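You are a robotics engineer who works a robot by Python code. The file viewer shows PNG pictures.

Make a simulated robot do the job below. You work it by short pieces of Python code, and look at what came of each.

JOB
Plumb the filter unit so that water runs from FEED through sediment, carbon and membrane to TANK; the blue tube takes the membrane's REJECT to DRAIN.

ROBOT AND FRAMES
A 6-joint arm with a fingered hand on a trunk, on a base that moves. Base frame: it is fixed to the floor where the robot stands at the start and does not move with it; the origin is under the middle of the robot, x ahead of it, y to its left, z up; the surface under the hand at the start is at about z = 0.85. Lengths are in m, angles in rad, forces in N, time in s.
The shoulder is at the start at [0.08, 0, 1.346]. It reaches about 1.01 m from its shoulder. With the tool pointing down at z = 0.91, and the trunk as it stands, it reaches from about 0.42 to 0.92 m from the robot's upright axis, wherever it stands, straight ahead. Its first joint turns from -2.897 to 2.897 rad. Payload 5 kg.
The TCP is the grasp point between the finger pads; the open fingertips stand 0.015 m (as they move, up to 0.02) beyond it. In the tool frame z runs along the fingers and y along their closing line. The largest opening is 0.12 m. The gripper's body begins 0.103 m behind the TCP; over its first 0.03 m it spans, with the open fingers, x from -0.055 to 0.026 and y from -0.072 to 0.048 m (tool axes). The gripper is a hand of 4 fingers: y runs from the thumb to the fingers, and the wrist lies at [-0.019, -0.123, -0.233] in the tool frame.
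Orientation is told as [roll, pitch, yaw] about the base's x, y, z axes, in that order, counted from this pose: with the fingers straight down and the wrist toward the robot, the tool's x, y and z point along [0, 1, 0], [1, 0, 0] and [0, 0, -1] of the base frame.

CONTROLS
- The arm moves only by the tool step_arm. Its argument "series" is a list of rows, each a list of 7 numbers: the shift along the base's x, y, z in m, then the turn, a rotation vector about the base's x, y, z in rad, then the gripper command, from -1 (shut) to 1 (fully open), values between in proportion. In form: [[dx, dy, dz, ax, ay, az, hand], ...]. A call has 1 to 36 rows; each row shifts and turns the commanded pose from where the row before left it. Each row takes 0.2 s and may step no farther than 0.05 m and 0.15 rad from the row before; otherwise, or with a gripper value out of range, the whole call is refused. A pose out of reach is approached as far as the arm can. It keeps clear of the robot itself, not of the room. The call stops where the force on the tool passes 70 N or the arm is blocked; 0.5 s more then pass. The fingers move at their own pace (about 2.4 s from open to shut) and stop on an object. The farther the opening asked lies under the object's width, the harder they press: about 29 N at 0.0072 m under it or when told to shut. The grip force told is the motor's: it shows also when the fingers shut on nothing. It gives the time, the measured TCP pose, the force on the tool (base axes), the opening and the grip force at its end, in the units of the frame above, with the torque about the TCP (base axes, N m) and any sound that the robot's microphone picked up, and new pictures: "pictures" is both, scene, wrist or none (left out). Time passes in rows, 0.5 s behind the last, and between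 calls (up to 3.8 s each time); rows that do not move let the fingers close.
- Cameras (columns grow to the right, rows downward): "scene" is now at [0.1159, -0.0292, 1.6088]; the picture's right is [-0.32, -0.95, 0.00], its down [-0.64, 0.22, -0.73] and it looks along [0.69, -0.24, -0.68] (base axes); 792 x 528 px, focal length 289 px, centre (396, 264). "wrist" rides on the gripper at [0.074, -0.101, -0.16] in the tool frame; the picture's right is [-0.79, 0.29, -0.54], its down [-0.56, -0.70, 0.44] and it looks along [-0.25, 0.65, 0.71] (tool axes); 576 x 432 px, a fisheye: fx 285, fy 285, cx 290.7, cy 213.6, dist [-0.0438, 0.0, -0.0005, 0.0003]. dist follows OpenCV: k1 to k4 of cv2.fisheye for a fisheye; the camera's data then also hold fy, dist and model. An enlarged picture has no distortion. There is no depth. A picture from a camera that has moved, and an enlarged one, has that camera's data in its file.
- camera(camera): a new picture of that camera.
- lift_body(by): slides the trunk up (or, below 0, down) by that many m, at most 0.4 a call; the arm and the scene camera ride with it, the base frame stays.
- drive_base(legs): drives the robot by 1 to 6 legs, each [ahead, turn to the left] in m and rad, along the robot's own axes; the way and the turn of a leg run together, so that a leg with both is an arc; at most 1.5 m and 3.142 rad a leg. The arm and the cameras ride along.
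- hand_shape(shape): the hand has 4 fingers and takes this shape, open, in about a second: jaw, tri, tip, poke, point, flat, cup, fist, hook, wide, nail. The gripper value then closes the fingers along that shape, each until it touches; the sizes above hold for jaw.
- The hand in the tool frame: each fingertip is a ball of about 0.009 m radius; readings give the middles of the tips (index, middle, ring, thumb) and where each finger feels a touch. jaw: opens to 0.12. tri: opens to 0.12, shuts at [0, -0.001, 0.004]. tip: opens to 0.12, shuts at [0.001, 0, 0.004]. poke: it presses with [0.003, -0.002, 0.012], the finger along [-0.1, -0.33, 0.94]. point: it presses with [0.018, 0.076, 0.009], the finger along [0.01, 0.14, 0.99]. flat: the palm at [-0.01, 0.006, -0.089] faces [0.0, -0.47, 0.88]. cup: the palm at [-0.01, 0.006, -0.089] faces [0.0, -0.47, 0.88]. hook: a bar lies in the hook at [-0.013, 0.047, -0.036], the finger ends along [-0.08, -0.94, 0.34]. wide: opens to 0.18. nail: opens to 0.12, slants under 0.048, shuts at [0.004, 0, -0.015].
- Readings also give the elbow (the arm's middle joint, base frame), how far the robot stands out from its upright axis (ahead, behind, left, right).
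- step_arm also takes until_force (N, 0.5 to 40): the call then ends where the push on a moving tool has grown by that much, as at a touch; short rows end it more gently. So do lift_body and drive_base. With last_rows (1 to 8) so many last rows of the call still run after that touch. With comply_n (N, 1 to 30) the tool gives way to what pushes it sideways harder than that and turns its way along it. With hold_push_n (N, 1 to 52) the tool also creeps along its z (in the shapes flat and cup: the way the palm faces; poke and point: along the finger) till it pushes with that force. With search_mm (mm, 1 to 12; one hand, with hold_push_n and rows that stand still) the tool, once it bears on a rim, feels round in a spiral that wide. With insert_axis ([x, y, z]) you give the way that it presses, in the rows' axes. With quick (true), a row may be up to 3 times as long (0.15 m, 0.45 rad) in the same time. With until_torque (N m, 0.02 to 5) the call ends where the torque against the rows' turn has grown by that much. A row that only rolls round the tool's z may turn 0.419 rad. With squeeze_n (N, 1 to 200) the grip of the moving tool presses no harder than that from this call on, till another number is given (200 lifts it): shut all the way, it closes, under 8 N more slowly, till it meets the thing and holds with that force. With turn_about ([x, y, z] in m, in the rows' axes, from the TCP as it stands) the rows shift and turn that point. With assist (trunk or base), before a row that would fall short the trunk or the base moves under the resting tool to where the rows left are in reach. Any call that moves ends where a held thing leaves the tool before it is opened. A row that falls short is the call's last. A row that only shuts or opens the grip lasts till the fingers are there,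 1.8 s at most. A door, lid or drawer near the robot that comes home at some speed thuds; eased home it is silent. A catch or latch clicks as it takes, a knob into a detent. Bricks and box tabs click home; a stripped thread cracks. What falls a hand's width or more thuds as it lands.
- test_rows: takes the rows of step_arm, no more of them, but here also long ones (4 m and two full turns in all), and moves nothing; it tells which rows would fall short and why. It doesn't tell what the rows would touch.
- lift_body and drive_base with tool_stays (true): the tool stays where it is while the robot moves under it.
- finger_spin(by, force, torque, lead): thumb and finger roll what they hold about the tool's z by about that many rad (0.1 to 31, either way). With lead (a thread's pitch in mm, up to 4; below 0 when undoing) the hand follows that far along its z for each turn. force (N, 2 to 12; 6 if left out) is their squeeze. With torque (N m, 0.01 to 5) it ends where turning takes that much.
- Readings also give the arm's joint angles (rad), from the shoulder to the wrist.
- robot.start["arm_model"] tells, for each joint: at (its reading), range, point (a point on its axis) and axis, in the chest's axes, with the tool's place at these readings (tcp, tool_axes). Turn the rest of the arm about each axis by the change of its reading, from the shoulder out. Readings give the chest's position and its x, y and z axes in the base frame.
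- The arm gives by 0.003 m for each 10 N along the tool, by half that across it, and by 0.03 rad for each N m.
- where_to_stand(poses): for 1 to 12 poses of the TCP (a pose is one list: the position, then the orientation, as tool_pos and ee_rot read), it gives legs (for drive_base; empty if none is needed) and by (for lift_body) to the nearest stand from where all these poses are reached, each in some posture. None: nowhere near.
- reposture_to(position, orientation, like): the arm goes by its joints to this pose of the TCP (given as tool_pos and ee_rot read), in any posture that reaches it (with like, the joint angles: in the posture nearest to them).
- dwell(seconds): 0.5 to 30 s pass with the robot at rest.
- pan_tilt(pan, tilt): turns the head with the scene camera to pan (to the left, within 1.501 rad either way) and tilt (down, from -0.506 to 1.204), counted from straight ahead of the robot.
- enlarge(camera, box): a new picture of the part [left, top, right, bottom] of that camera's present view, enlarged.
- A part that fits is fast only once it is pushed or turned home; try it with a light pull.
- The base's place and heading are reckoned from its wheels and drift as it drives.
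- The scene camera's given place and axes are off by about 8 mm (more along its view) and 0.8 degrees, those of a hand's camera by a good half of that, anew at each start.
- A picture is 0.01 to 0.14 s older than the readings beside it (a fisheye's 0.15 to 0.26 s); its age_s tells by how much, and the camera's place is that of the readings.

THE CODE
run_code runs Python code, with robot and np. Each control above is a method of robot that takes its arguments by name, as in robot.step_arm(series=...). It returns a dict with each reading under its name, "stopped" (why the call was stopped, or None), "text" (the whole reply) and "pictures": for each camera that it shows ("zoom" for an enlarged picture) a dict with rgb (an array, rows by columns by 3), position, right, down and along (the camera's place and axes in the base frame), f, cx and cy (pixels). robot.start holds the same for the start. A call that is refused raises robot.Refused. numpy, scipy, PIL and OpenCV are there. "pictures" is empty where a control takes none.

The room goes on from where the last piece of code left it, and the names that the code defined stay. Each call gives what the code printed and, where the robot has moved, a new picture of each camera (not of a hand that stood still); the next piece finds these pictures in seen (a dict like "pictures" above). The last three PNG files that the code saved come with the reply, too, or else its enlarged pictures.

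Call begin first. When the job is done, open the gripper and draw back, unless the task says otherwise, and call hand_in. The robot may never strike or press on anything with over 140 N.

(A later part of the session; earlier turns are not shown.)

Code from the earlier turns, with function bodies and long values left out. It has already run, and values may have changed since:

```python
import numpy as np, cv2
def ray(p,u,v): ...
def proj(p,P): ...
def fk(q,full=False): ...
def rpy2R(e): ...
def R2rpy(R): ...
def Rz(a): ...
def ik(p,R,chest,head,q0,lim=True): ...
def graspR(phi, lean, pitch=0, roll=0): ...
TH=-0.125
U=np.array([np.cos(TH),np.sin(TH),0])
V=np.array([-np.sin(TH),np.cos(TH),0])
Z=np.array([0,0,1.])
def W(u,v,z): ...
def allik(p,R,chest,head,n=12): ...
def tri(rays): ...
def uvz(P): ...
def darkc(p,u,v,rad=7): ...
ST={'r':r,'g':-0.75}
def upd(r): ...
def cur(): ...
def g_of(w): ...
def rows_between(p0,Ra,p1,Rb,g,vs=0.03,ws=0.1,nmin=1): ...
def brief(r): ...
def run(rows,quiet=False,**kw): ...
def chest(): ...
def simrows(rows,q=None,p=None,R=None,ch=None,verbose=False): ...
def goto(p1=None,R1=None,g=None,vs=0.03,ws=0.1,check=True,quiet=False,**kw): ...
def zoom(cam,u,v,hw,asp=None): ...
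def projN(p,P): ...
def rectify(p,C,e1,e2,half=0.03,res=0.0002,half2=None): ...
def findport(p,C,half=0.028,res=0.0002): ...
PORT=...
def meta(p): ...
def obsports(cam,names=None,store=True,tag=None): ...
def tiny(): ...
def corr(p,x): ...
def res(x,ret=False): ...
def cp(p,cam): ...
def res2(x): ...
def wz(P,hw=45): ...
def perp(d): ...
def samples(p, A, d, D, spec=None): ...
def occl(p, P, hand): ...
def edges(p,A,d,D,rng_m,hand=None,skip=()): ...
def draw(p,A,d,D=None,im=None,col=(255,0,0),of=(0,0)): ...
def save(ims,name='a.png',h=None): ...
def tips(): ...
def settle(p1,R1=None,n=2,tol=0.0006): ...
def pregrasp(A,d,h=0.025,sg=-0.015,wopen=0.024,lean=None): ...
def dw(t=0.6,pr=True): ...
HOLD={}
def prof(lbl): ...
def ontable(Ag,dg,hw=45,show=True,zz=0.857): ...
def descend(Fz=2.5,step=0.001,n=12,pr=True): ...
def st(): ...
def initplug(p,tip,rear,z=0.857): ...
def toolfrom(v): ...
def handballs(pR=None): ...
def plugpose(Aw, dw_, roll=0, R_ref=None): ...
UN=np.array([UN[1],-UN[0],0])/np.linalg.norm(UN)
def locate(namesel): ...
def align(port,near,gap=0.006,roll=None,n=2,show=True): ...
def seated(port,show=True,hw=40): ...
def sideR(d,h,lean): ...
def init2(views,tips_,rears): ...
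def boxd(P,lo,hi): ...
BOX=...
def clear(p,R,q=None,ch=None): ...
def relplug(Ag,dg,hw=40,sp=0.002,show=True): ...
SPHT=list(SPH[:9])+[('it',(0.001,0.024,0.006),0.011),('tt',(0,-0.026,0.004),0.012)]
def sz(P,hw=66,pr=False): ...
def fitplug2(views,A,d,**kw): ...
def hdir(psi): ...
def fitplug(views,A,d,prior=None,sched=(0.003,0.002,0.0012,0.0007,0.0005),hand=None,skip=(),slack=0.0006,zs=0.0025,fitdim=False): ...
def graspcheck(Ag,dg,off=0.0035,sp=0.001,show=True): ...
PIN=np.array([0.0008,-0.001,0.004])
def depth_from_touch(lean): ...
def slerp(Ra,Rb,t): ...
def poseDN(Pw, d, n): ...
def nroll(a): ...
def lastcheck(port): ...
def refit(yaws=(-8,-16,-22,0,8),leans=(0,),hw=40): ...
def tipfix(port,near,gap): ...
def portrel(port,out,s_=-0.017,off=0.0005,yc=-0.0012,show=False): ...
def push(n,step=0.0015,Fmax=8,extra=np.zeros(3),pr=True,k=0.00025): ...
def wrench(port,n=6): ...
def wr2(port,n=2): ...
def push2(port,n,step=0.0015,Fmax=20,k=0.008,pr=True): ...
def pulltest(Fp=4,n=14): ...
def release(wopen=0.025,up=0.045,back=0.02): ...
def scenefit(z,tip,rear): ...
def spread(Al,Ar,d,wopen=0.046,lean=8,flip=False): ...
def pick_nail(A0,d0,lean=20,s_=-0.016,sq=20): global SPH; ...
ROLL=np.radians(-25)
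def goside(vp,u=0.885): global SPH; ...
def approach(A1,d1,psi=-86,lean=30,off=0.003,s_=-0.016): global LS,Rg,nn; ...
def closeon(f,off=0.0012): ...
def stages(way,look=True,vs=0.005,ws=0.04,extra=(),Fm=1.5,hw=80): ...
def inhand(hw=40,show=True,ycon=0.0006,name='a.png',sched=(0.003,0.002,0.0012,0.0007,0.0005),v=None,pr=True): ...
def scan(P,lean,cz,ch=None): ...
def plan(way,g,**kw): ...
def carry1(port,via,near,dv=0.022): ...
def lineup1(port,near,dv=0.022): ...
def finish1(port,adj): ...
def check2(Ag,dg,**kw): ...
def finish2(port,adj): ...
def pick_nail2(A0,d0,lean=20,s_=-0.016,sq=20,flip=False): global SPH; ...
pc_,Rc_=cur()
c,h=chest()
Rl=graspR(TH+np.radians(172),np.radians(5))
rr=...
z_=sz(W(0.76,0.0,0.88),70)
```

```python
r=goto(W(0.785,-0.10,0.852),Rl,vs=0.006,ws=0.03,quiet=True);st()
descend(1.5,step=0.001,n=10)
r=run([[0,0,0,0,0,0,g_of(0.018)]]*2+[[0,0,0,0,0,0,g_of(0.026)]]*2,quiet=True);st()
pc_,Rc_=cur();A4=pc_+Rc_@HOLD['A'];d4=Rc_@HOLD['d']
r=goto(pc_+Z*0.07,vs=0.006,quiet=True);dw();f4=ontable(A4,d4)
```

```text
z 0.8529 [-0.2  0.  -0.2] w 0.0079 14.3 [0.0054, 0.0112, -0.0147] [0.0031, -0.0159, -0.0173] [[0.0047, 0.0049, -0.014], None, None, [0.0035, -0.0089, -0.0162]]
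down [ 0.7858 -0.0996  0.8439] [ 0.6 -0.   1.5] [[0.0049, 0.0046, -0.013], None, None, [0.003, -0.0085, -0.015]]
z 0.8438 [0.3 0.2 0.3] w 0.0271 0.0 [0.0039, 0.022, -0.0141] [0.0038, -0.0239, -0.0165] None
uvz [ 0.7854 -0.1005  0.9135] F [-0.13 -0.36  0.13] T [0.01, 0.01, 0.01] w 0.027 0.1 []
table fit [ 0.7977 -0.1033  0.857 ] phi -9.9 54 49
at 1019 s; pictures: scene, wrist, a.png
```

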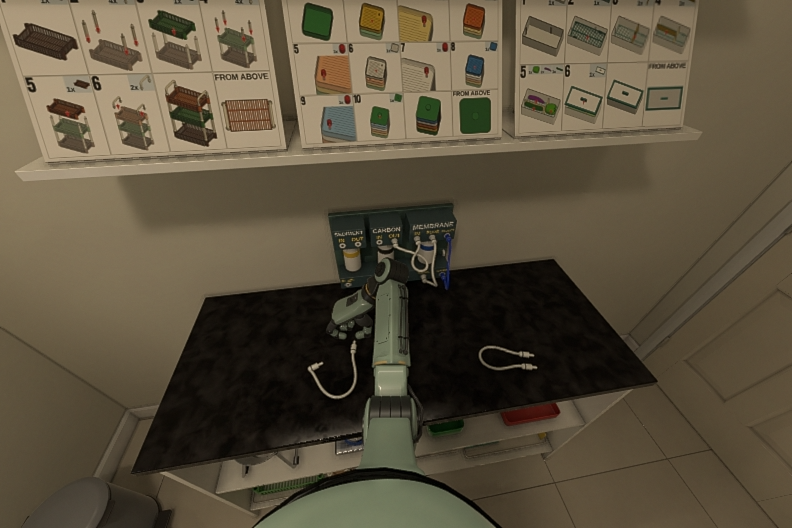

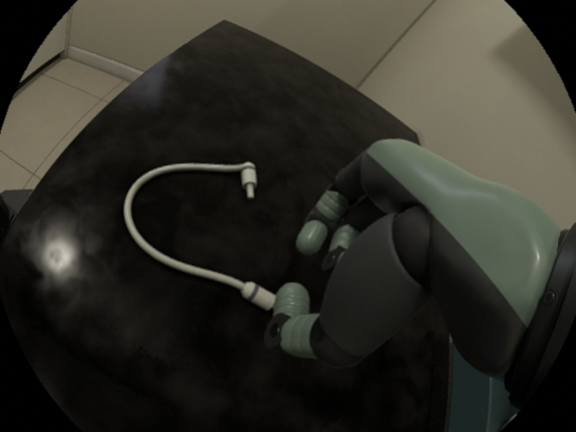

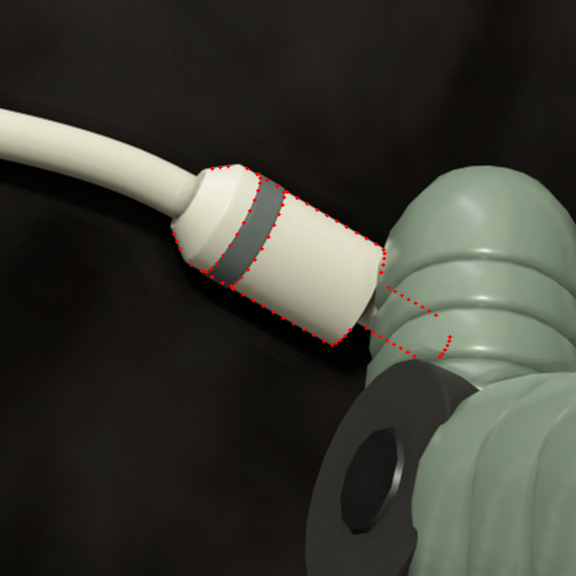

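```python
A4,d4=f4['A'],f4['d'];Rn=graspR(np.arctan2(d4[1],d4[0]),np.radians(21))
rr,q=plan([(W(0.78,-0.08,0.95),graspR(TH+np.radians(130),np.radians(5))),(W(0.78,-0.10,0.95),graspR(TH+np.radians(60),np.radians(12))),(W(0.78,-0.10,0.92),Rn)],ST['g'],vs=0.015,ws=0.08)
plan([(W(0.78,-0.10,0.843),Rn)],0,start=(W(0.78,-0.10,0.92),Rn),q=q)
for x_ in rr:
    r=run(x_,quiet=True)
    if r['stopped']: raise Exception('stop')
f=pick_nail(A4,d4,lean=21,s_=-0.015)
run([[0]*6+[-1]]*3,squeeze_n=200,quiet=True);st()
```

```text
10 rows err 0.0000 jump 0.07 (np.float64(0.0308), 'wrist', 'blue') [ 0.1   0.32  1.82  0.51 -1.69 -0.6 ]
16 rows err 0.0000 jump 0.08 (np.float64(0.1044), 'it', 'table') [-0.11  0.15  2.04 -0.22 -1.55  0.63]
16 rows err 0.0000 jump 0.09 (np.float64(0.0744), 'it', 'table') [-0.38  0.32  1.67 -0.79 -1.94  1.92]
6 rows err 0.0000 jump 0.03 (np.float64(-0.0026), 'it', 'table') [-0.38  0.28  1.49 -0.75 -1.78  2.07]
table fit [ 0.7944 -0.1023  0.857 ] phi -10.1 59 57
down [ 0.7832 -0.0996  0.8441] [ 0.3 -0.2  4.8] [[-0.0026, 0.0159, -0.0075], None, None, [-0.0021, -0.0201, -0.0068]]
table fit [ 0.7937 -0.1024  0.857 ] phi -9.7 90 84
in tool [ 0.0162 -0.0009 -0.0082] [ 0.9339 -0.0142  0.3571] s -0.014757208069311413
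z 0.8435 [0.4 0.6 2.8] w 0.01 7.7 [0.0051, 0.0113, -0.0153] [0.0026, -0.0176, -0.0156] [[0.0042, 0.005, -0.0135], None, None, [0.002, -0.0108, -0.0131]]
z 0.8479 [-0.2 -0.  -0.6] w 0.0072 8.7 [0.0054, 0.0121, -0.0136] [0.0039, -0.0172, -0.0174] [[0.0036, 0.0051, -0.0131], None, None, [0.0032, -0.0101, -0.0139]]
inhand A [ 0.0162 -0.0034 -0.006 ] lean 20.9 yaw -1.8 s -0.0142 axis-mid [-0.0017 -0.0004  0.0045] n 61 57 | world [ 0.7956 -0.0989  0.8595] [ 0.9885 -0.151   0.0028]
z 0.8479 [ 0.   0.1 -0.2] w 0.0063 13.4 [0.0054, 0.0121, -0.0136] [0.0041, -0.0161, -0.0158] [[0.0038, 0.0051, -0.0138], None, None, [0.0032, -0.0101, -0.0141]]
at 1047 s; pictures: scene, wrist, a.png
```

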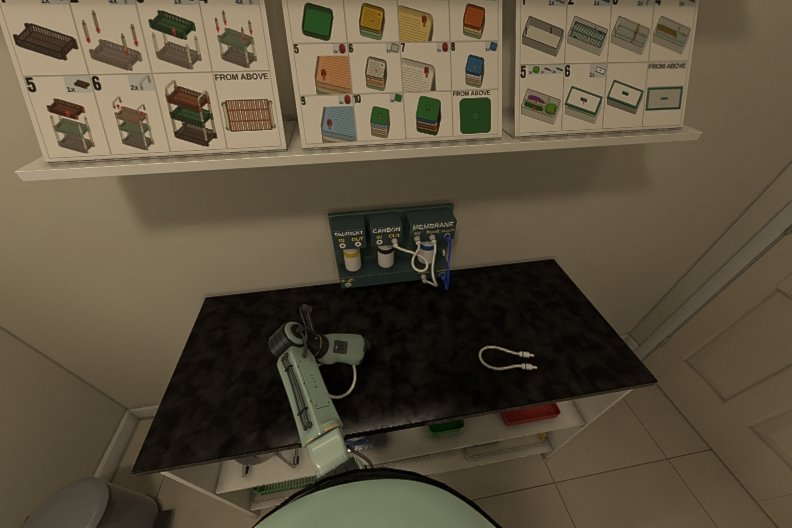

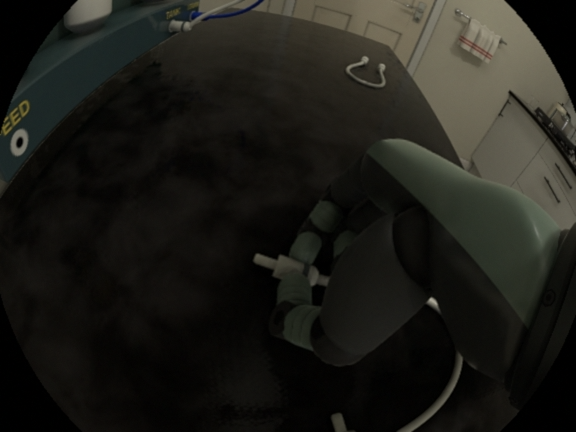

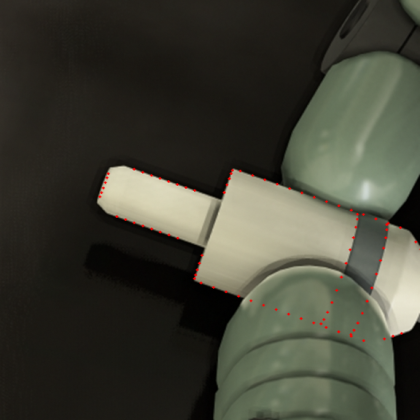

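```python
pc_,Rc_=cur();pp,Rp=plugpose(PORT['cin']-UN*0.055+Z*0.028+V*0.022,UN,ROLL)
way=[(pc_+Z*0.04,Rc_),(W(0.82,-0.11,0.95),slerp(Rc_,Rp,0.5)),(W(0.87,-0.16,1.10),slerp(Rc_,Rp,0.9)),(pp,Rp)]
try: rr,q=plan(way+[plugpose(PORT['cin']-UN*0.027,UN,ROLL),plugpose(PORT['cin'],UN,ROLL)],-1,vs=0.008,ws=0.04)
except Exception as e: print(e)
```

```text
6 rows err 0.0000 jump 0.02 (np.float64(0.0091), 'it', 'table') [-0.38  0.31  1.58 -0.77 -1.88  2.  ]
10 rows err 0.0000 jump 0.02 (np.float64(0.0486), 'tt', 'table') [-0.41  0.41  1.51 -0.99 -1.88  1.82]
21 rows err 0.0000 jump 0.02 (np.float64(0.0966), 'ipip', 'blue') [-0.33  0.59  1.58 -1.19 -1.86  1.43]
10 rows err 0.0000 jump 0.02 (np.float64(0.0476), 'it', 'cout') [-0.25  0.7   1.41 -1.17 -1.74  1.44]
6 rows err 0.0000 jump 0.03 (np.float64(0.006), 'idip', 'cout') [-0.2   0.73  1.26 -1.14 -1.65  1.53]
4 rows err 0.0000 jump 0.04 (np.float64(0.004), 'tt', 'blocks') [-0.2   0.8   1.11 -1.13 -1.62  1.59]
at 1047 s; pictures: none, as the robot has not moved
```

```python
for x_ in rr[:4]:
    r=run(x_,quiet=True)
    if r['stopped']: raise Exception('stop')
dw(1.0,False);st();f=refit(yaws=(-2,),leans=(0,-6));near=['cin','sout','sin'];locate(near)
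```

```text
z 1.1196 [-0.1 -0.  -0.1] w 0.0058 13.0 [0.0054, 0.0121, -0.0136] [0.0041, -0.0161, -0.0158] [[0.0051, 0.005, -0.0126], None, None, [0.0027, -0.0095, -0.0143]]
inhand A [ 0.0165 -0.0029 -0.0054] lean 16.4 yaw -1.8 s -0.0139 axis-mid [-0.0016 -0.0005  0.0054] n 61 59 | world [ 0.9417 -0.195   1.1287] [0.9972 0.0346 0.0668]
locate [('cin', 0.04), ('sout', 0.06), ('sin', 0.06)] shift [-0.0009 -0.0006 -0.    ]
at 1063 s; pictures: scene, wrist, a.png
```

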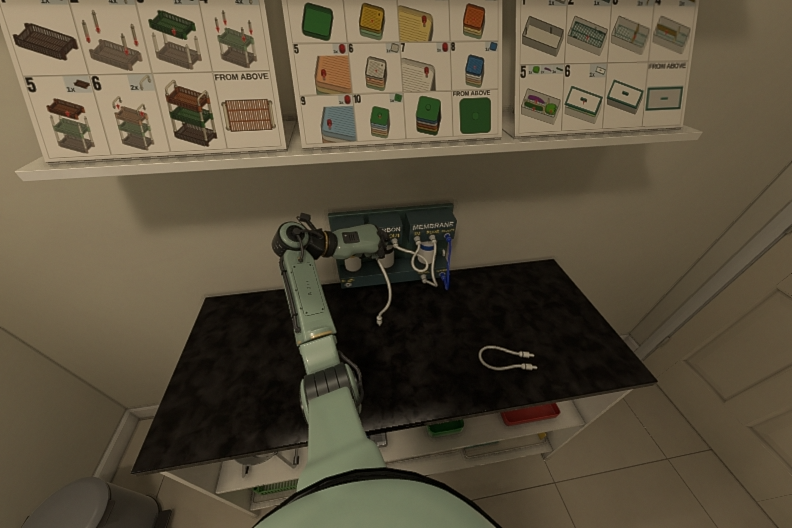

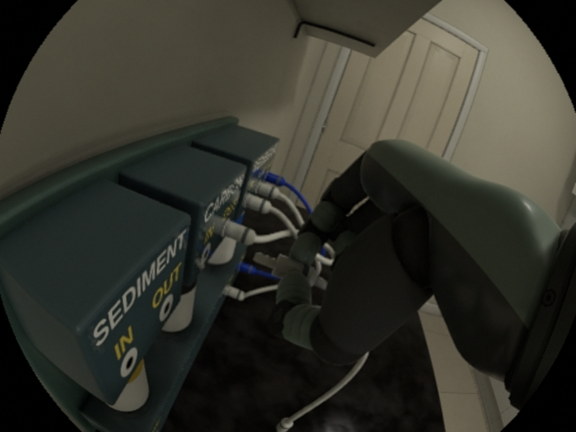

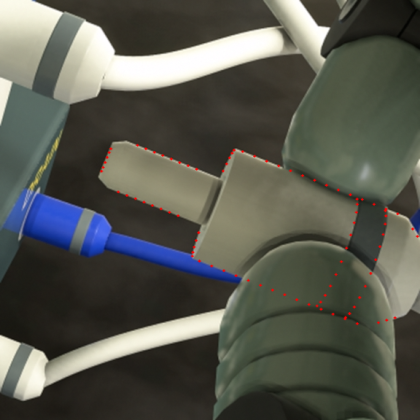

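```python
mv,e,e2=lineup1('cin',near)
```

```text
7 rows err 0.0000 jump 0.03 (np.float64(0.0308), 'tip_', 'blocks') [-0.24  0.82  1.2  -1.16 -1.76  1.47]
8 rows err 0.0000 jump 0.01 (np.float64(0.0226), 'idip', 'cout') [-0.24  0.79  1.16 -1.15 -1.73  1.52]
6 rows err 0.0000 jump 0.01 (np.float64(0.0078), 'idip', 'cout') [-0.2   0.78  1.19 -1.14 -1.71  1.5 ]
7 rows err 0.0000 jump 0.02 (np.float64(0.0038), 'tip_', 'blocks') [-0.2   0.86  1.03 -1.13 -1.67  1.57]
z 1.0908 [ 0.   0.1 -0.1] w 0.0052 13.0 [0.0054, 0.0121, -0.0136] [0.0028, -0.0159, -0.0164] [[0.0044, 0.0049, -0.0126], None, None, [0.0038, -0.0094, -0.0118]]
inhand A [ 0.0161 -0.0031 -0.0052] lean 14.9 yaw -2.9 s -0.0142 axis-mid [-0.0017 -0.0005  0.0062] n 59 55 | world [ 0.9664 -0.2147  1.0983] [0.9995 0.0284 0.0151]
locate [('sout', 0.04), ('sin', 0.07)] shift [ 0.0004 -0.0014  0.0008]
move [0.0098 0.     0.0007]
fit True by readings [-0.     -0.001   0.0017] gap 0.0140 seen across None
at 1070 s; pictures: scene, wrist, a.png
```

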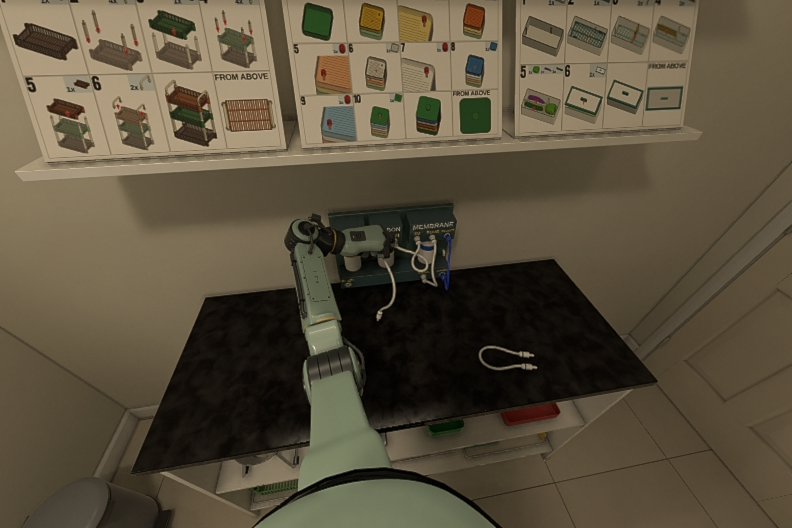

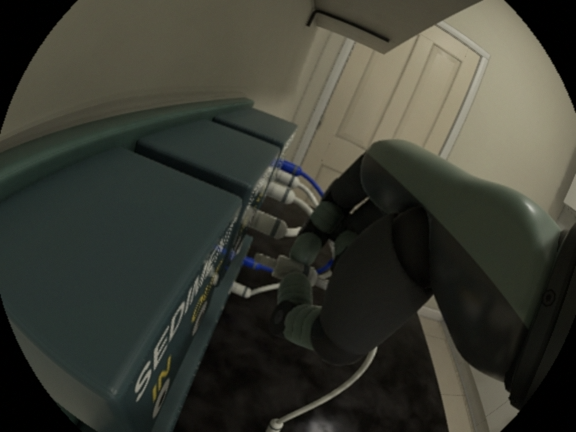

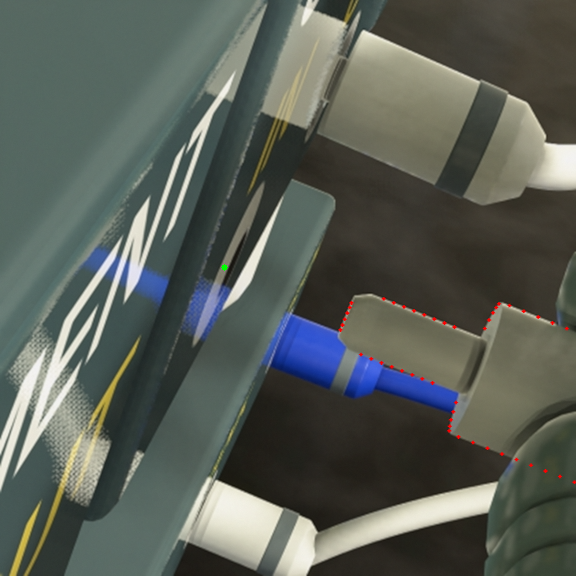

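```python
finish1('cin',V*-0.0003+Z*0.0005)
```

```text
A-u -0.0106 F [-0.8 -0.9  0. ] M [-0.    0.01] gf 13.0 [0.0044, 0.0053, -0.0125] [0.0029, -0.0087, -0.013] 
A-u -0.0104 F [-2.2 -0.9 -0.5] M [-0.01 -0.  ] gf 28.9 [0.0052, 0.0037, -0.0098] [0.0052, -0.0098, -0.0111] 
A-u -0.0090 F [-3.6 -0.4 -1.2] M [-0.05 -0.01] gf 29.4 [0.005, 0.0047, -0.011] [0.0067, -0.0087, -0.0112] 
A-u -0.0083 F [-4.6 -0.8 -1.1] M [-0.02  0.01] gf 29.1 [0.0052, 0.0046, -0.0109] [0.0051, -0.0096, -0.0107] 
A-u -0.0061 F [-3.2 -0.1 -0.9] M [-0.04 -0.  ] gf 28.9 [0.0048, 0.0054, -0.0112] [0.0061, -0.0088, -0.011] 
A-u -0.0050 F [-5.1 -0.1 -1.3] M [-0.03  0.02] gf 28.9 [0.0053, 0.005, -0.0095] [0.0058, -0.0085, -0.0114] 
A-u -0.0047 F [-6.9 -0.7 -0.6] M [-0.01 -0.02] gf 28.5 [0.0051, 0.0049, -0.011] [0.0056, -0.0091, -0.0108] 
A-u -0.0035 F [-8.6 -0.4 -0.7] M [0.01 0.03] gf 28.9 [0.0037, 0.0041, -0.0103] [0.0038, -0.0096, -0.0112] 
A-u -0.0023 F [-10.1   0.   -1. ] M [-0.    0.01] gf 29.1 [0.0039, 0.0052, -0.0117] [0.0044, -0.0091, -0.0109] 
A-u -0.0024 F [-11.5   0.1  -1.6] M [-0.03 -0.  ] gf 29.2 [0.004, 0.0053, -0.0107] [0.0038, -0.0088, -0.0117] 
A-u 0.0001 F [-9.8 -0.1 -1.1] M [-0.02 -0.  ] gf 29.1 [0.004, 0.0049, -0.0112] [0.0037, -0.0088, -0.0114] 
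A-u 0.0013 F [-10.5  -0.6  -0.8] M [-0.04 -0.  ] gf 28.6 [0.0044, 0.0048, -0.0108] [0.0037, -0.0086, -0.0109] snap
A-u 0.0015 F [-13.7  -0.4  -1.4] M [-0.03  0.04] gf 29.3 [0.004, 0.005, -0.0115] [0.0038, -0.0092, -0.0116] 
pull: steps 5 A-u 0.0000 F [4.2 0.3 0.3] None
z 1.0909 [-0.2  0.2  0.2] w 0.0254 0.0 [0.0045, 0.0215, -0.0154] [0.0024, -0.0229, -0.0155] None
t 1111.0 stop None uvz [ 0.9278 -0.1947  1.1273] rot [0.303, -0.437, -1.737] F [ 1.1 -0.4  0.1] T [0.02, 0.01, -0.01] w 0.0254 gf 0.1 q [-0.255  0.761  1.333 -1.178 -1.801  1.403] {}
uvz [ 0.928  -0.195   1.1271] F [ 0.14 -0.07 -0.15] T [-0.01, 0.01, -0.01] w 0.0254 0.1 []
seated cin [ 0.0012  0.0005 -0.0004] [0.9997 0.0034 0.0221] 68 60
at 1112 s; pictures: scene, wrist, a.png
```

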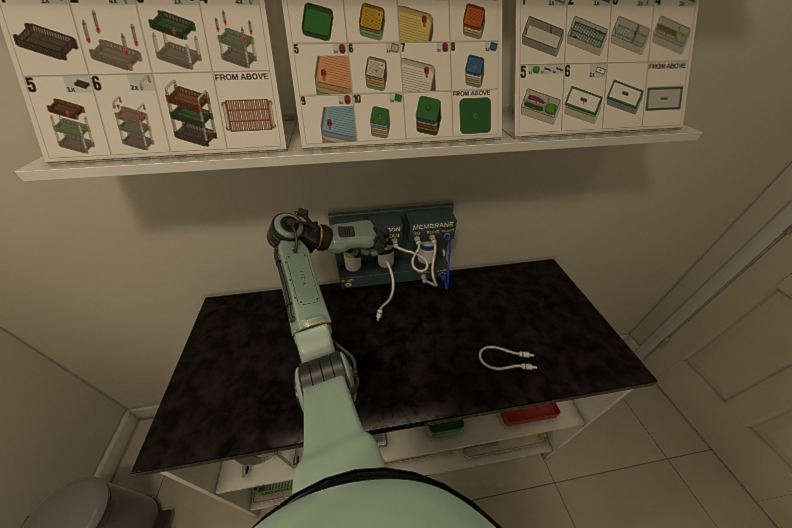

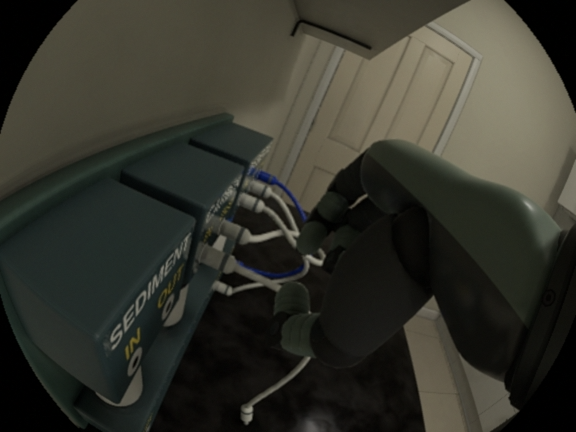

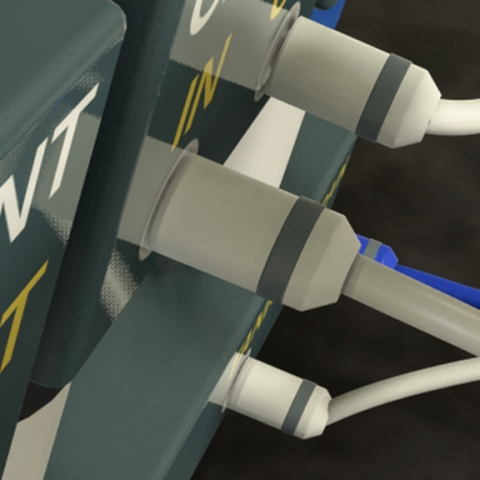

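```python
wp=cp(seen['wrist'],'wrist');sp=cp(seen['scene'],'scene')
P2,e_=tri([ray(wp,247,412),ray(sp,379,315)]);print(uvz(P2),e_)
vw=wz(P2,40);vs_=sz(P2,50);save([vw['rgb'],vs_['rgb']],h=528)
```

```text
[ 0.8901 -0.1958  0.8721] [0.00227974718015101, 0.0022797471801510364]
at 1112 s; pictures: a.png
```

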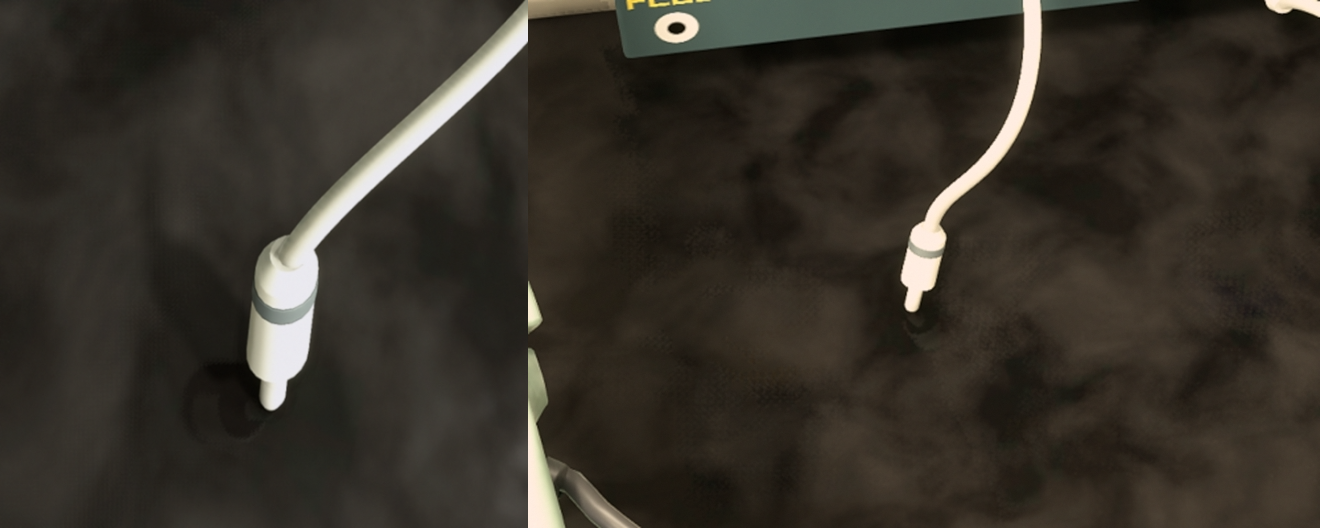

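```python
k_=576/528
A1,d1=init2([vw,vs_],[(272*k_,405*k_),(912-528,308)],[(289*k_,255*k_),(931-528,229)])
f=fitplug([vw,vs_],A1,d1,slack=0.0006);A1,d1=f['A'],f['d'];print(uvz(A1),uvz(d1),f['n'],f['inl'])
save([draw(vw,A1,d1,of=f['offs'][0]),draw(vs_,A1,d1,of=f['offs'][1])],h=400)
pc_,Rc_=cur();q_=np.array(ST['r']['joint angles'])
R_=sideR(-Z*0.93-U*0.37,-V,np.radians(31));SPH=SPHT
for psi in (-86,-80,-70):
  for lean in (24,30):
    LS=np.radians(lean);Rg=sideR(d1,hdir(psi),LS);pg=A1-d1*0.016-Rg@PIN
    print(psi,lean)
    try: plan([(W(0.87,-0.10,1.12),Rc_),(W(0.885,-0.10,0.93),Rg),(pg,Rg)],0)
    except Exception as e: print(e)
```

```text
tip [ 0.8841 -0.188   0.8499] rear [ 0.8952 -0.1996  0.8888] len 0.0421 [0.0009 0.0009] [0. 0.]
[ 0.8883 -0.1919  0.8641] [-0.2622  0.2665 -0.9275] 170 170
-86 24
8 rows err 0.0000 jump 0.02 (np.float64(0.0489), 'it', 'cout') [-0.43  0.7   1.43 -1.27 -1.96  1.42]
33 rows err 0.0000 jump 0.05 (np.float64(0.0513), 'ring', 'rail') [-0.35  0.56  1.25 -0.79 -1.46 -0.19]
8 rows err 0.0000 jump 0.02 (np.float64(0.0102), 'it', 'table') [-0.19  0.5   1.2  -0.75 -1.28 -0.23]
-86 30
8 rows err 0.0000 jump 0.02 (np.float64(0.0489), 'it', 'cout') [-0.43  0.7   1.43 -1.27 -1.96  1.42]
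32 rows err 0.0000 jump 0.05 (np.float64(0.0509), 'ring', 'rail') [-0.32  0.56  1.29 -0.69 -1.49 -0.18]
8 rows err 0.0000 jump 0.02 (np.float64(0.0101), 'it', 'table') [-0.16  0.51  1.24 -0.65 -1.31 -0.24]
-80 24
8 rows err 0.0000 jump 0.02 (np.float64(0.0489), 'it', 'cout') [-0.43  0.7   1.43 -1.27 -1.96  1.42]
34 rows err 0.0000 jump 0.05 (np.float64(0.0542), 'ring', 'rail') [-0.34  0.49  1.37 -0.73 -1.4  -0.27]
8 rows err 0.0000 jump 0.03 (np.float64(0.0109), 'it', 'table') [-0.17  0.44  1.31 -0.68 -1.21 -0.33]
-80 30
8 rows err 0.0000 jump 0.02 (np.float64(0.0489), 'it', 'cout') [-0.43  0.7   1.43 -1.27 -1.96  1.42]
33 rows err 0.0000 jump 0.05 (np.float64(0.0532), 'ring', 'rail') [-0.31  0.5   1.4  -0.63 -1.43 -0.27]
8 rows err 0.0000 jump 0.02 (np.float64(0.0108), 'it', 'table') [-0.14  0.45  1.34 -0.57 -1.25 -0.35]
-70 24
8 rows err 0.0000 jump 0.02 (np.float64(0.0489), 'it', 'cout') [-0.43  0.7   1.43 -1.27 -1.96  1.42]
35 rows err 0.0000 jump 0.06 (np.float64(0.0599), 'ring', 'rail') [-0.31  0.39  1.53 -0.61 -1.29 -0.42]
8 rows err 0.0000 jump 0.02 (np.float64(0.0123), 'it', 'table') [-0.13  0.34  1.46 -0.52 -1.1  -0.51]
-70 30
8 rows err 0.0000 jump 0.02 (np.float64(0.0489), 'it', 'cout') [-0.43  0.7   1.43 -1.27 -1.96  1.42]
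35 rows err 0.0000 jump 0.06 (np.float64(0.0579), 'ring', 'rail') [-0.27  0.41  1.54 -0.5  -1.33 -0.43]
8 rows err 0.0000 jump 0.02 (np.float64(0.0122), 'it', 'table') [-0.09  0.37  1.47 -0.41 -1.15 -0.53]
at 1112 s; pictures: a.png
```

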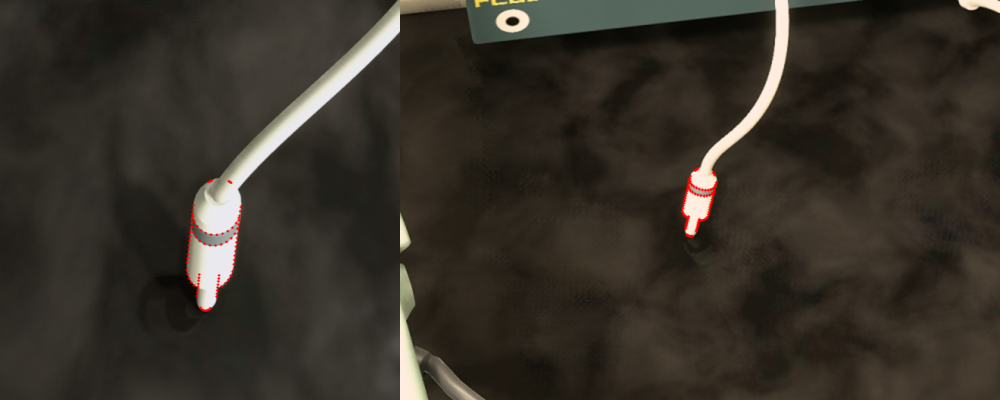

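```python
rr=goside(-0.213);r=run(rr[0],quiet=True);dw()
vw=wz(A1-d1*0.008,50);vs_=sz(A1)
f=fitplug([vw,vs_],A1,d1,slack=0.0006,hand=handballs());print(uvz(f['A']-A1),uvz(f['d']),f['n'],f['inl'])
save([draw(vw,f['A'],f['d'],of=f['offs'][0]),draw(vs_,f['A'],f['d'],of=f['offs'][1])],h=400)
```

```text
35 rows err 0.0000 jump 0.05 (np.float64(0.0452), 'ring', 'rail') [-0.37  0.64  1.05 -0.9  -1.5  -0.21]
uvz [ 0.8842 -0.1121  0.9309] F [0.01 0.09 0.28] T [0.03, -0.01, 0.0] w 0.0305 0.0 []
[-0.0016 -0.0002  0.0027] [-0.2612  0.2622 -0.929 ] 178 172
at 1126 s; pictures: scene, wrist, a.png
```

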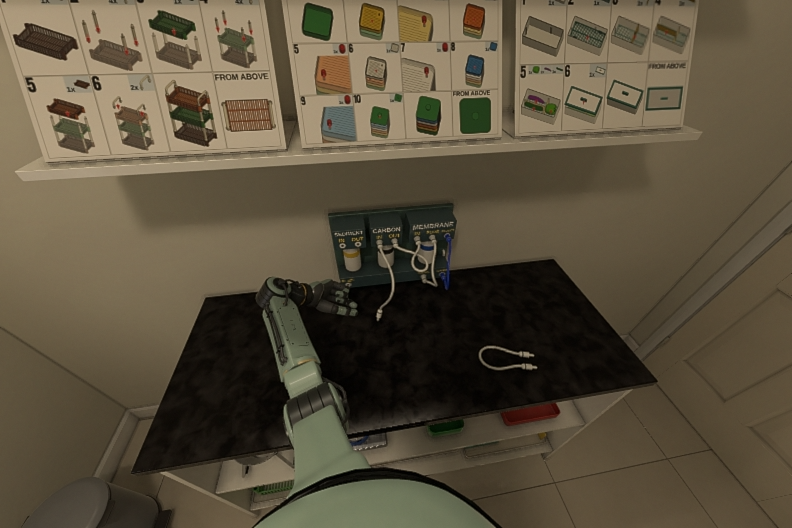

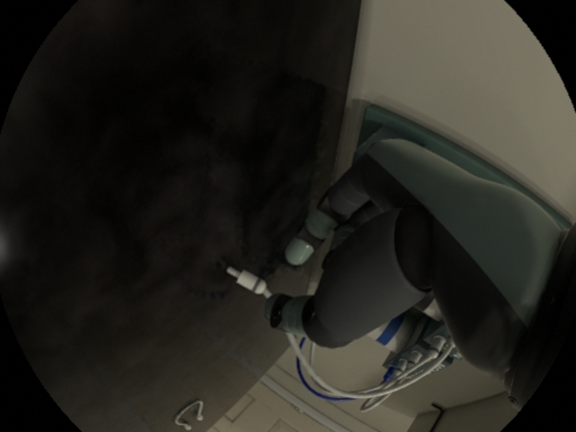

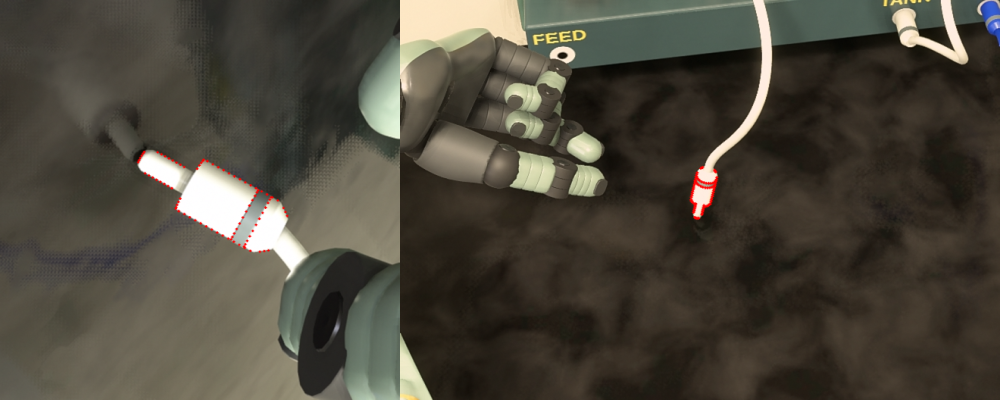

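```python
A1,d1=f['A'],f['d'];approach(A1,d1,psi=-86,lean=24);f=check2(A1,d1,off=0.0012)
```

```text
6 rows err 0.0000 jump 0.04 (np.float64(0.0396), 'it', 'table') [-0.27  0.53  1.25 -0.77 -1.37 -0.22]
4 rows err 0.0000 jump 0.01 (np.float64(0.0208), 'it', 'table') [-0.23  0.51  1.22 -0.76 -1.32 -0.23]
3 rows err 0.0000 jump 0.01 (np.float64(0.0138), 'it', 'table') [-0.2   0.5   1.22 -0.76 -1.29 -0.23]
z 0.8851 [-0.4 -0.2 -0. ] w 0.0305 0.1 [0.0014, 0.0228, 0.0051] [0.0005, -0.0236, 0.003] None
two lean 23.6 yaw -0.1 s -0.0157 depth 0.0032 y -0.0013 116 113 world [ 0.8871 -0.192   0.8666] [-0.2654  0.2693 -0.9258]
wrist lean 23.7 yaw -0.1 s -0.0154 depth 0.0048 y -0.0002 78 76 world [ 0.8882 -0.1935  0.8661] [-0.2652  0.2686 -0.926 ]
err (tool) [-0.0015  0.0007  0.0024]
at 1131 s; pictures: scene, wrist, a.png
```

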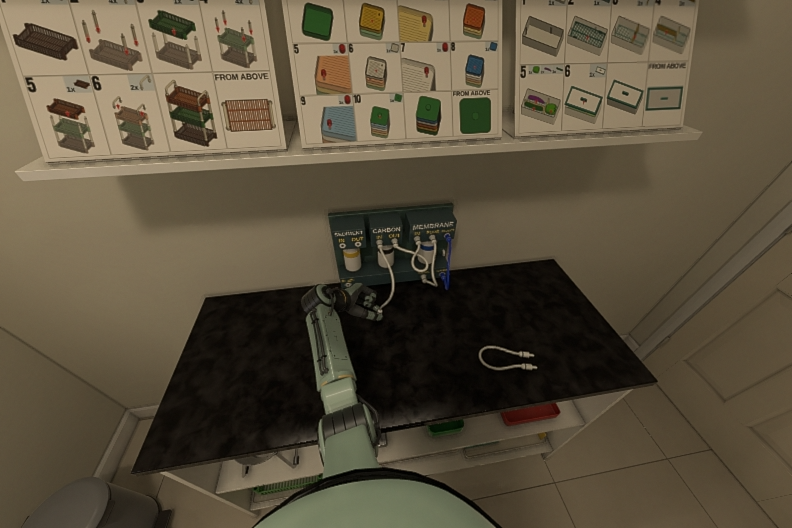

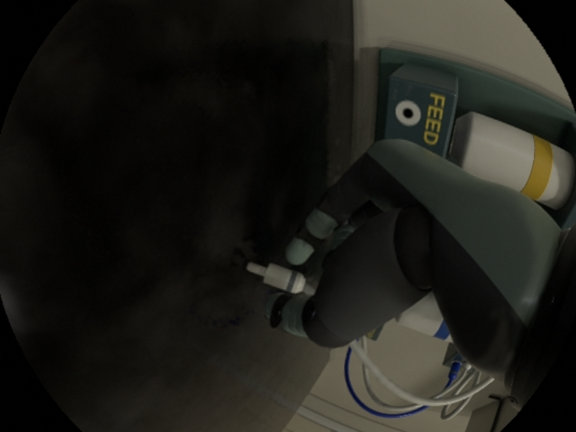

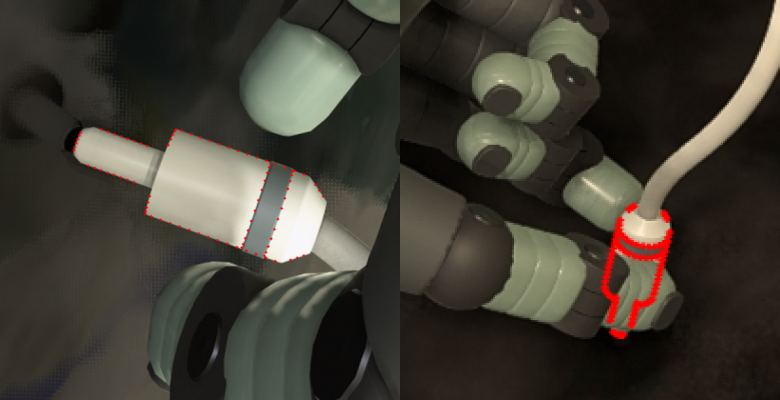

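```python
f=closeon(f)
```

```text
two lean 23.7 yaw -0.1 s -0.0158 depth 0.0005 y -0.0017 115 112 world [ 0.8877 -0.192   0.8661] [-0.2646  0.268  -0.9264]
wrist lean 23.6 yaw -0.1 s -0.0154 depth 0.0015 y -0.0007 82 79 world [ 0.8888 -0.193   0.866 ] [-0.2653  0.2691 -0.9259]
err (tool) [-0.0003  0.0002 -0.0004]
z 0.8835 [ 0.2 -0.3 -0.3] w 0.0136 15.3 [0.0026, 0.0111, 0.0034] [0.0004, -0.0159, 0.0027] [[0.0019, 0.0058, 0.0039], None, None, [-0.0005, -0.008, 0.0027]]
[1.9, 0.6]
z 0.8835 [-0.4  0.4 -0.3] w 0.0136 15.4 [0.0026, 0.0111, 0.0034] [0.0004, -0.0159, 0.0027] [[0.0015, 0.0061, 0.0039], None, None, [-0.0006, -0.0088, 0.0029]]
[2.4, 1.1]
inhand A [ 0.0145 -0.0033  0.0107] lean 23.9 yaw -3.9 s -0.0150 axis-mid [-0.0007  0.0001  0.0016] n 62 61 | world [ 0.8867 -0.1915  0.8668] [-0.3271  0.2602 -0.9085]
at 1135 s; pictures: scene, wrist, a.png
```

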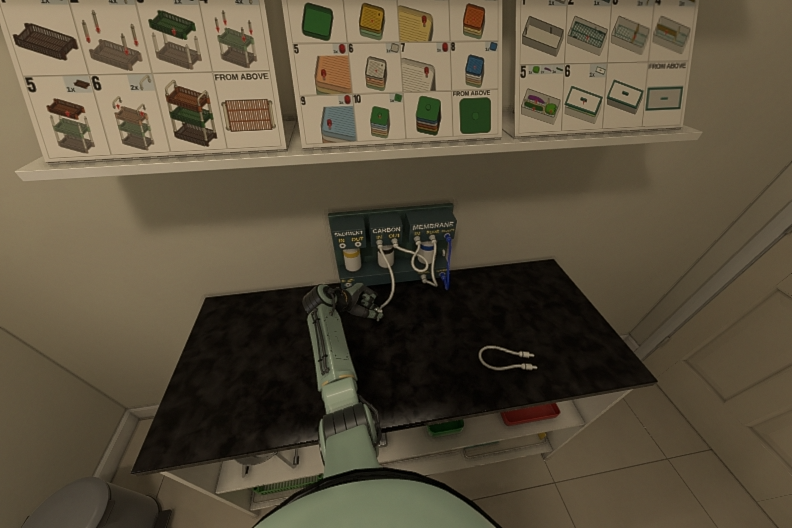

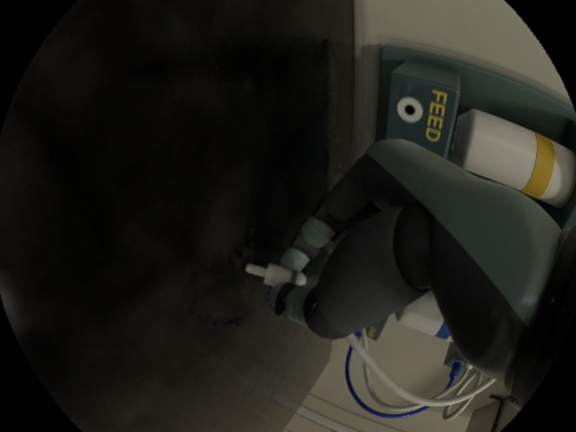

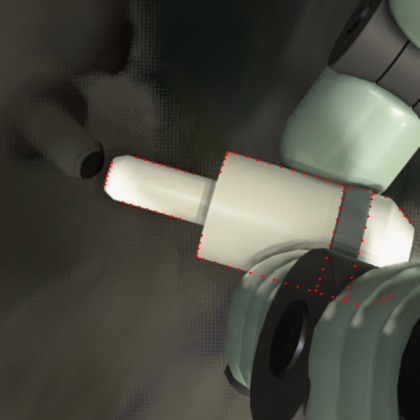

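```python
v1,v2=-0.2156,-0.1488
BOX['cin']=((0.95,-0.2235,1.09),(1.0,-0.208,1.11))
pc_,Rc_=cur()
S=[(pc_+Z*0.015+V*0.008,Rc_),poseDN(W(.91,v1+.04,.92),W(.1,.1,-1),V),poseDN(W(.92,v1+.055,.975),W(.7,0,-.7),V),poseDN(W(.925,v2+.015,1.03),W(1,0,-.15),nroll(65)),poseDN(W(.93,v2+.012,1.075),U,nroll(38))]
for rl in (-12,-25,-90):
    print(rl)
    try: plan(S+[plugpose(PORT['sout']-UN*0.05,UN,np.radians(rl)),plugpose(PORT['sout'],UN,np.radians(rl))],-1,vs=0.008,ws=0.06)
    except Exception as e: print(e)
```

```text
-12
3 rows err 0.0000 jump 0.01 (np.float64(0.017), 'it', 'table') [-0.21  0.51  1.25 -0.75 -1.32 -0.25]
8 rows err 0.0000 jump 0.08 (np.float64(0.0315), 'it', 'table') [-0.31  0.44  1.19 -1.22 -1.16  0.26]
12 rows err 0.0000 jump 0.08 (np.float64(0.0297), 'cam', 'table') [-0.36  0.46  0.94 -1.89 -1.26  1.16]
13 rows err 0.0000 jump 0.05 (np.float64(0.0364), 'cam', 'table') [-0.42  0.72  0.65 -1.77 -1.69  1.84]
9 rows err 0.0000 jump 0.08 (np.float64(0.0435), 'it', 'cin') [-0.39  0.68  1.15 -1.41 -1.71  1.7 ]
8 rows err 0.0000 jump 0.05 (np.float64(0.0281), 'it', 'cin') [-0.28  0.72  1.43 -0.99 -1.84  1.57]
7 rows err 0.0000 jump 0.04 (np.float64(0.002), 'tt', 'blocks') [-0.26  0.84  1.19 -0.96 -1.76  1.66]
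-25
3 rows err 0.0000 jump 0.01 (np.float64(0.017), 'it', 'table') [-0.21  0.51  1.25 -0.75 -1.32 -0.25]
8 rows err 0.0000 jump 0.08 (np.float64(0.0315), 'it', 'table') [-0.31  0.44  1.19 -1.22 -1.16  0.26]
12 rows err 0.0000 jump 0.08 (np.float64(0.0297), 'cam', 'table') [-0.36  0.46  0.94 -1.89 -1.26  1.16]
13 rows err 0.0000 jump 0.05 (np.float64(0.0364), 'cam', 'table') [-0.42  0.72  0.65 -1.77 -1.69  1.84]
9 rows err 0.0000 jump 0.08 (np.float64(0.0435), 'it', 'cin') [-0.39  0.68  1.15 -1.41 -1.71  1.7 ]
4 rows err 0.0000 jump 0.05 (np.float64(0.0296), 'it', 'cin') [-0.34  0.7   1.34 -1.2  -1.76  1.58]
7 rows err 0.0000 jump 0.04 (np.float64(0.002), 'tt', 'blocks') [-0.31  0.83  1.08 -1.18 -1.69  1.69]
-90
3 rows err 0.0000 jump 0.01 (np.float64(0.017), 'it', 'table') [-0.21  0.51  1.25 -0.75 -1.32 -0.25]
8 rows err 0.0000 jump 0.08 (np.float64(0.0315), 'it', 'table') [-0.31  0.44  1.19 -1.22 -1.16  0.26]
12 rows err 0.0000 jump 0.08 (np.float64(0.0297), 'cam', 'table') [-0.36  0.46  0.94 -1.89 -1.26  1.16]
13 rows err 0.0000 jump 0.05 (np.float64(0.0364), 'cam', 'table') [-0.42  0.72  0.65 -1.77 -1.69  1.84]
9 rows err 0.0000 jump 0.08 (np.float64(0.0435), 'it', 'cin') [-0.39  0.68  1.15 -1.41 -1.71  1.7 ]
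16 rows err 0.0000 jump 0.17 (np.float64(0.0435), 'it', 'cin') [-0.34  0.85  0.24 -2.2  -1.84  2.05]
7 rows err 0.0295 jump 0.04 (np.float64(0.0025), 'tt', 'blocks') [-0.32  0.9   0.21 -2.2  -1.75  2.06]
plan bad 0.0295 0.17
at 1135 s; pictures: none, as the robot has not moved
```

```python
r=stages(S[:3])
```

```text
4 rows err 0.0000 jump 0.01 (np.float64(0.0158), 'it', 'table') [-0.21  0.51  1.25 -0.75 -1.32 -0.25]
12 rows err 0.0000 jump 0.05 (np.float64(0.03), 'it', 'table') [-0.31  0.44  1.19 -1.22 -1.16  0.26]
18 rows err 0.0000 jump 0.05 (np.float64(0.0297), 'cam', 'table') [-0.36  0.46  0.94 -1.89 -1.26  1.16]
uvz [ 0.8935 -0.1843  0.8987] F [-0.14  0.12  0.04] T [0.0, 0.03, 0.04] w 0.0136 15.1 [('touch', [[0.0023, 0.0063, 0.004], None, None, [0.0007, -0.0082, 0.0027]])]
uvz [ 0.9103 -0.1704  0.9245] F [-0.15 -0.26 -0.24] T [-0.01, -0.02, 0.0] w 0.0137 14.7 [('touch', [[0.0022, 0.0055, 0.0038], None, None, [0.0009, -0.0075, 0.0033]])]
uvz [ 0.9193 -0.1546  0.977 ] F [ 0.07 -0.03 -0.34] T [-0.03, -0.01, 0.02] w 0.0112 15.0 [('touch', [[0.0022, 0.008, 0.0055], None, None, [0.0006, -0.0079, 0.0042]])]
inhand A [ 0.0146 -0.0002  0.0131] lean 23.3 yaw -0.3 s -0.0151 axis-mid [-0.0014 -0.0003  0.0032] n 59 49 | world [ 0.9315 -0.1623  0.9666] [ 0.7486  0.0084 -0.663 ]
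at 1145 s; pictures: scene, wrist, a.png
```

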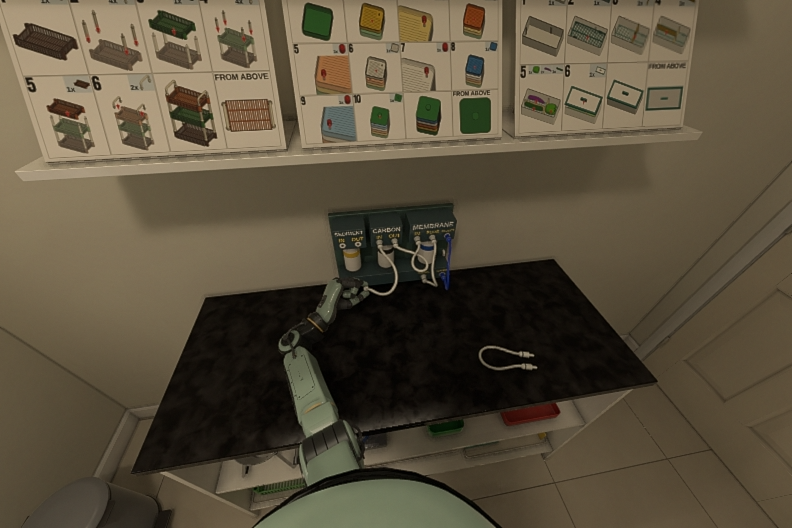

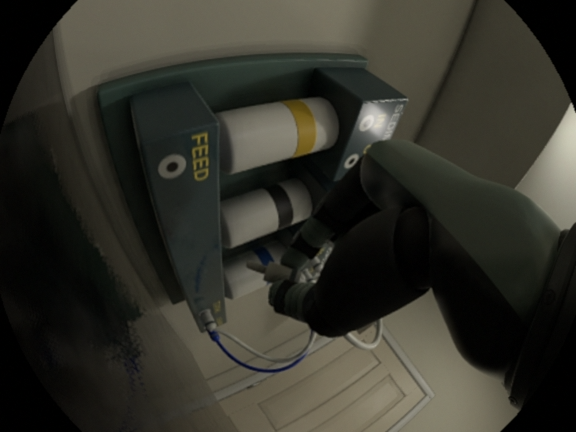

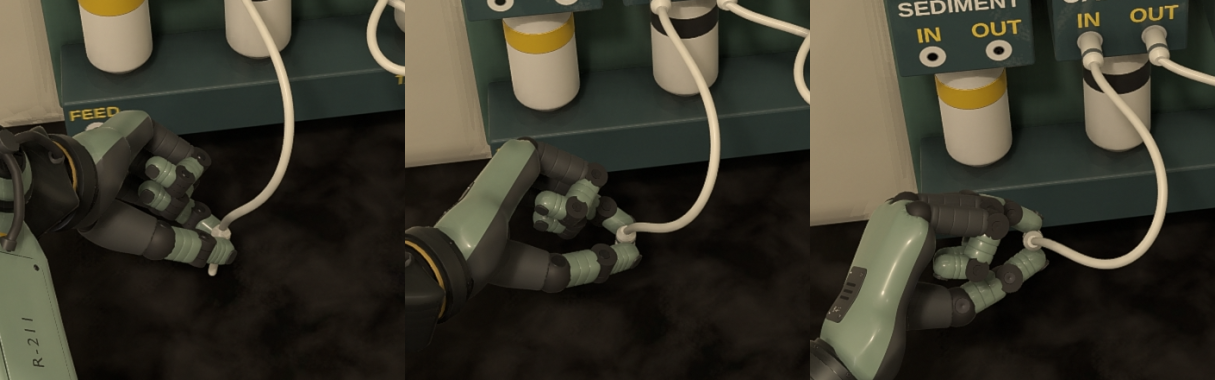

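```python
st();print(depth_from_touch(LS));f=refit(yaws=(-3,4,-10));st();print(depth_from_touch(LS))
```

```text
z 0.9770 [-0.  -0.1 -0.4] w 0.0134 14.9 [0.001, 0.0123, 0.0052] [0.0003, -0.0144, 0.0018] [[0.0014, 0.0072, 0.0051], None, None, [0.0004, -0.0085, 0.0026]]
[-0.7, 1.6]
inhand A [ 0.0143 -0.0027  0.0116] lean 21.9 yaw -5.8 s -0.0157 axis-mid [-0.0009 -0.0001  0.0022] n 57 51 | world [ 0.9291 -0.1609  0.9654] [ 0.6812  0.0315 -0.7314]
z 0.9770 [-0.2  0.  -0.1] w 0.0131 14.7 [0.0027, 0.0127, 0.0046] [0.0003, -0.0144, 0.0018] [[0.0024, 0.0074, 0.0046], None, None, [0.0001, -0.0074, 0.0038]]
[0.3, 3.7]
at 1146 s; pictures: scene, wrist, a.png
```

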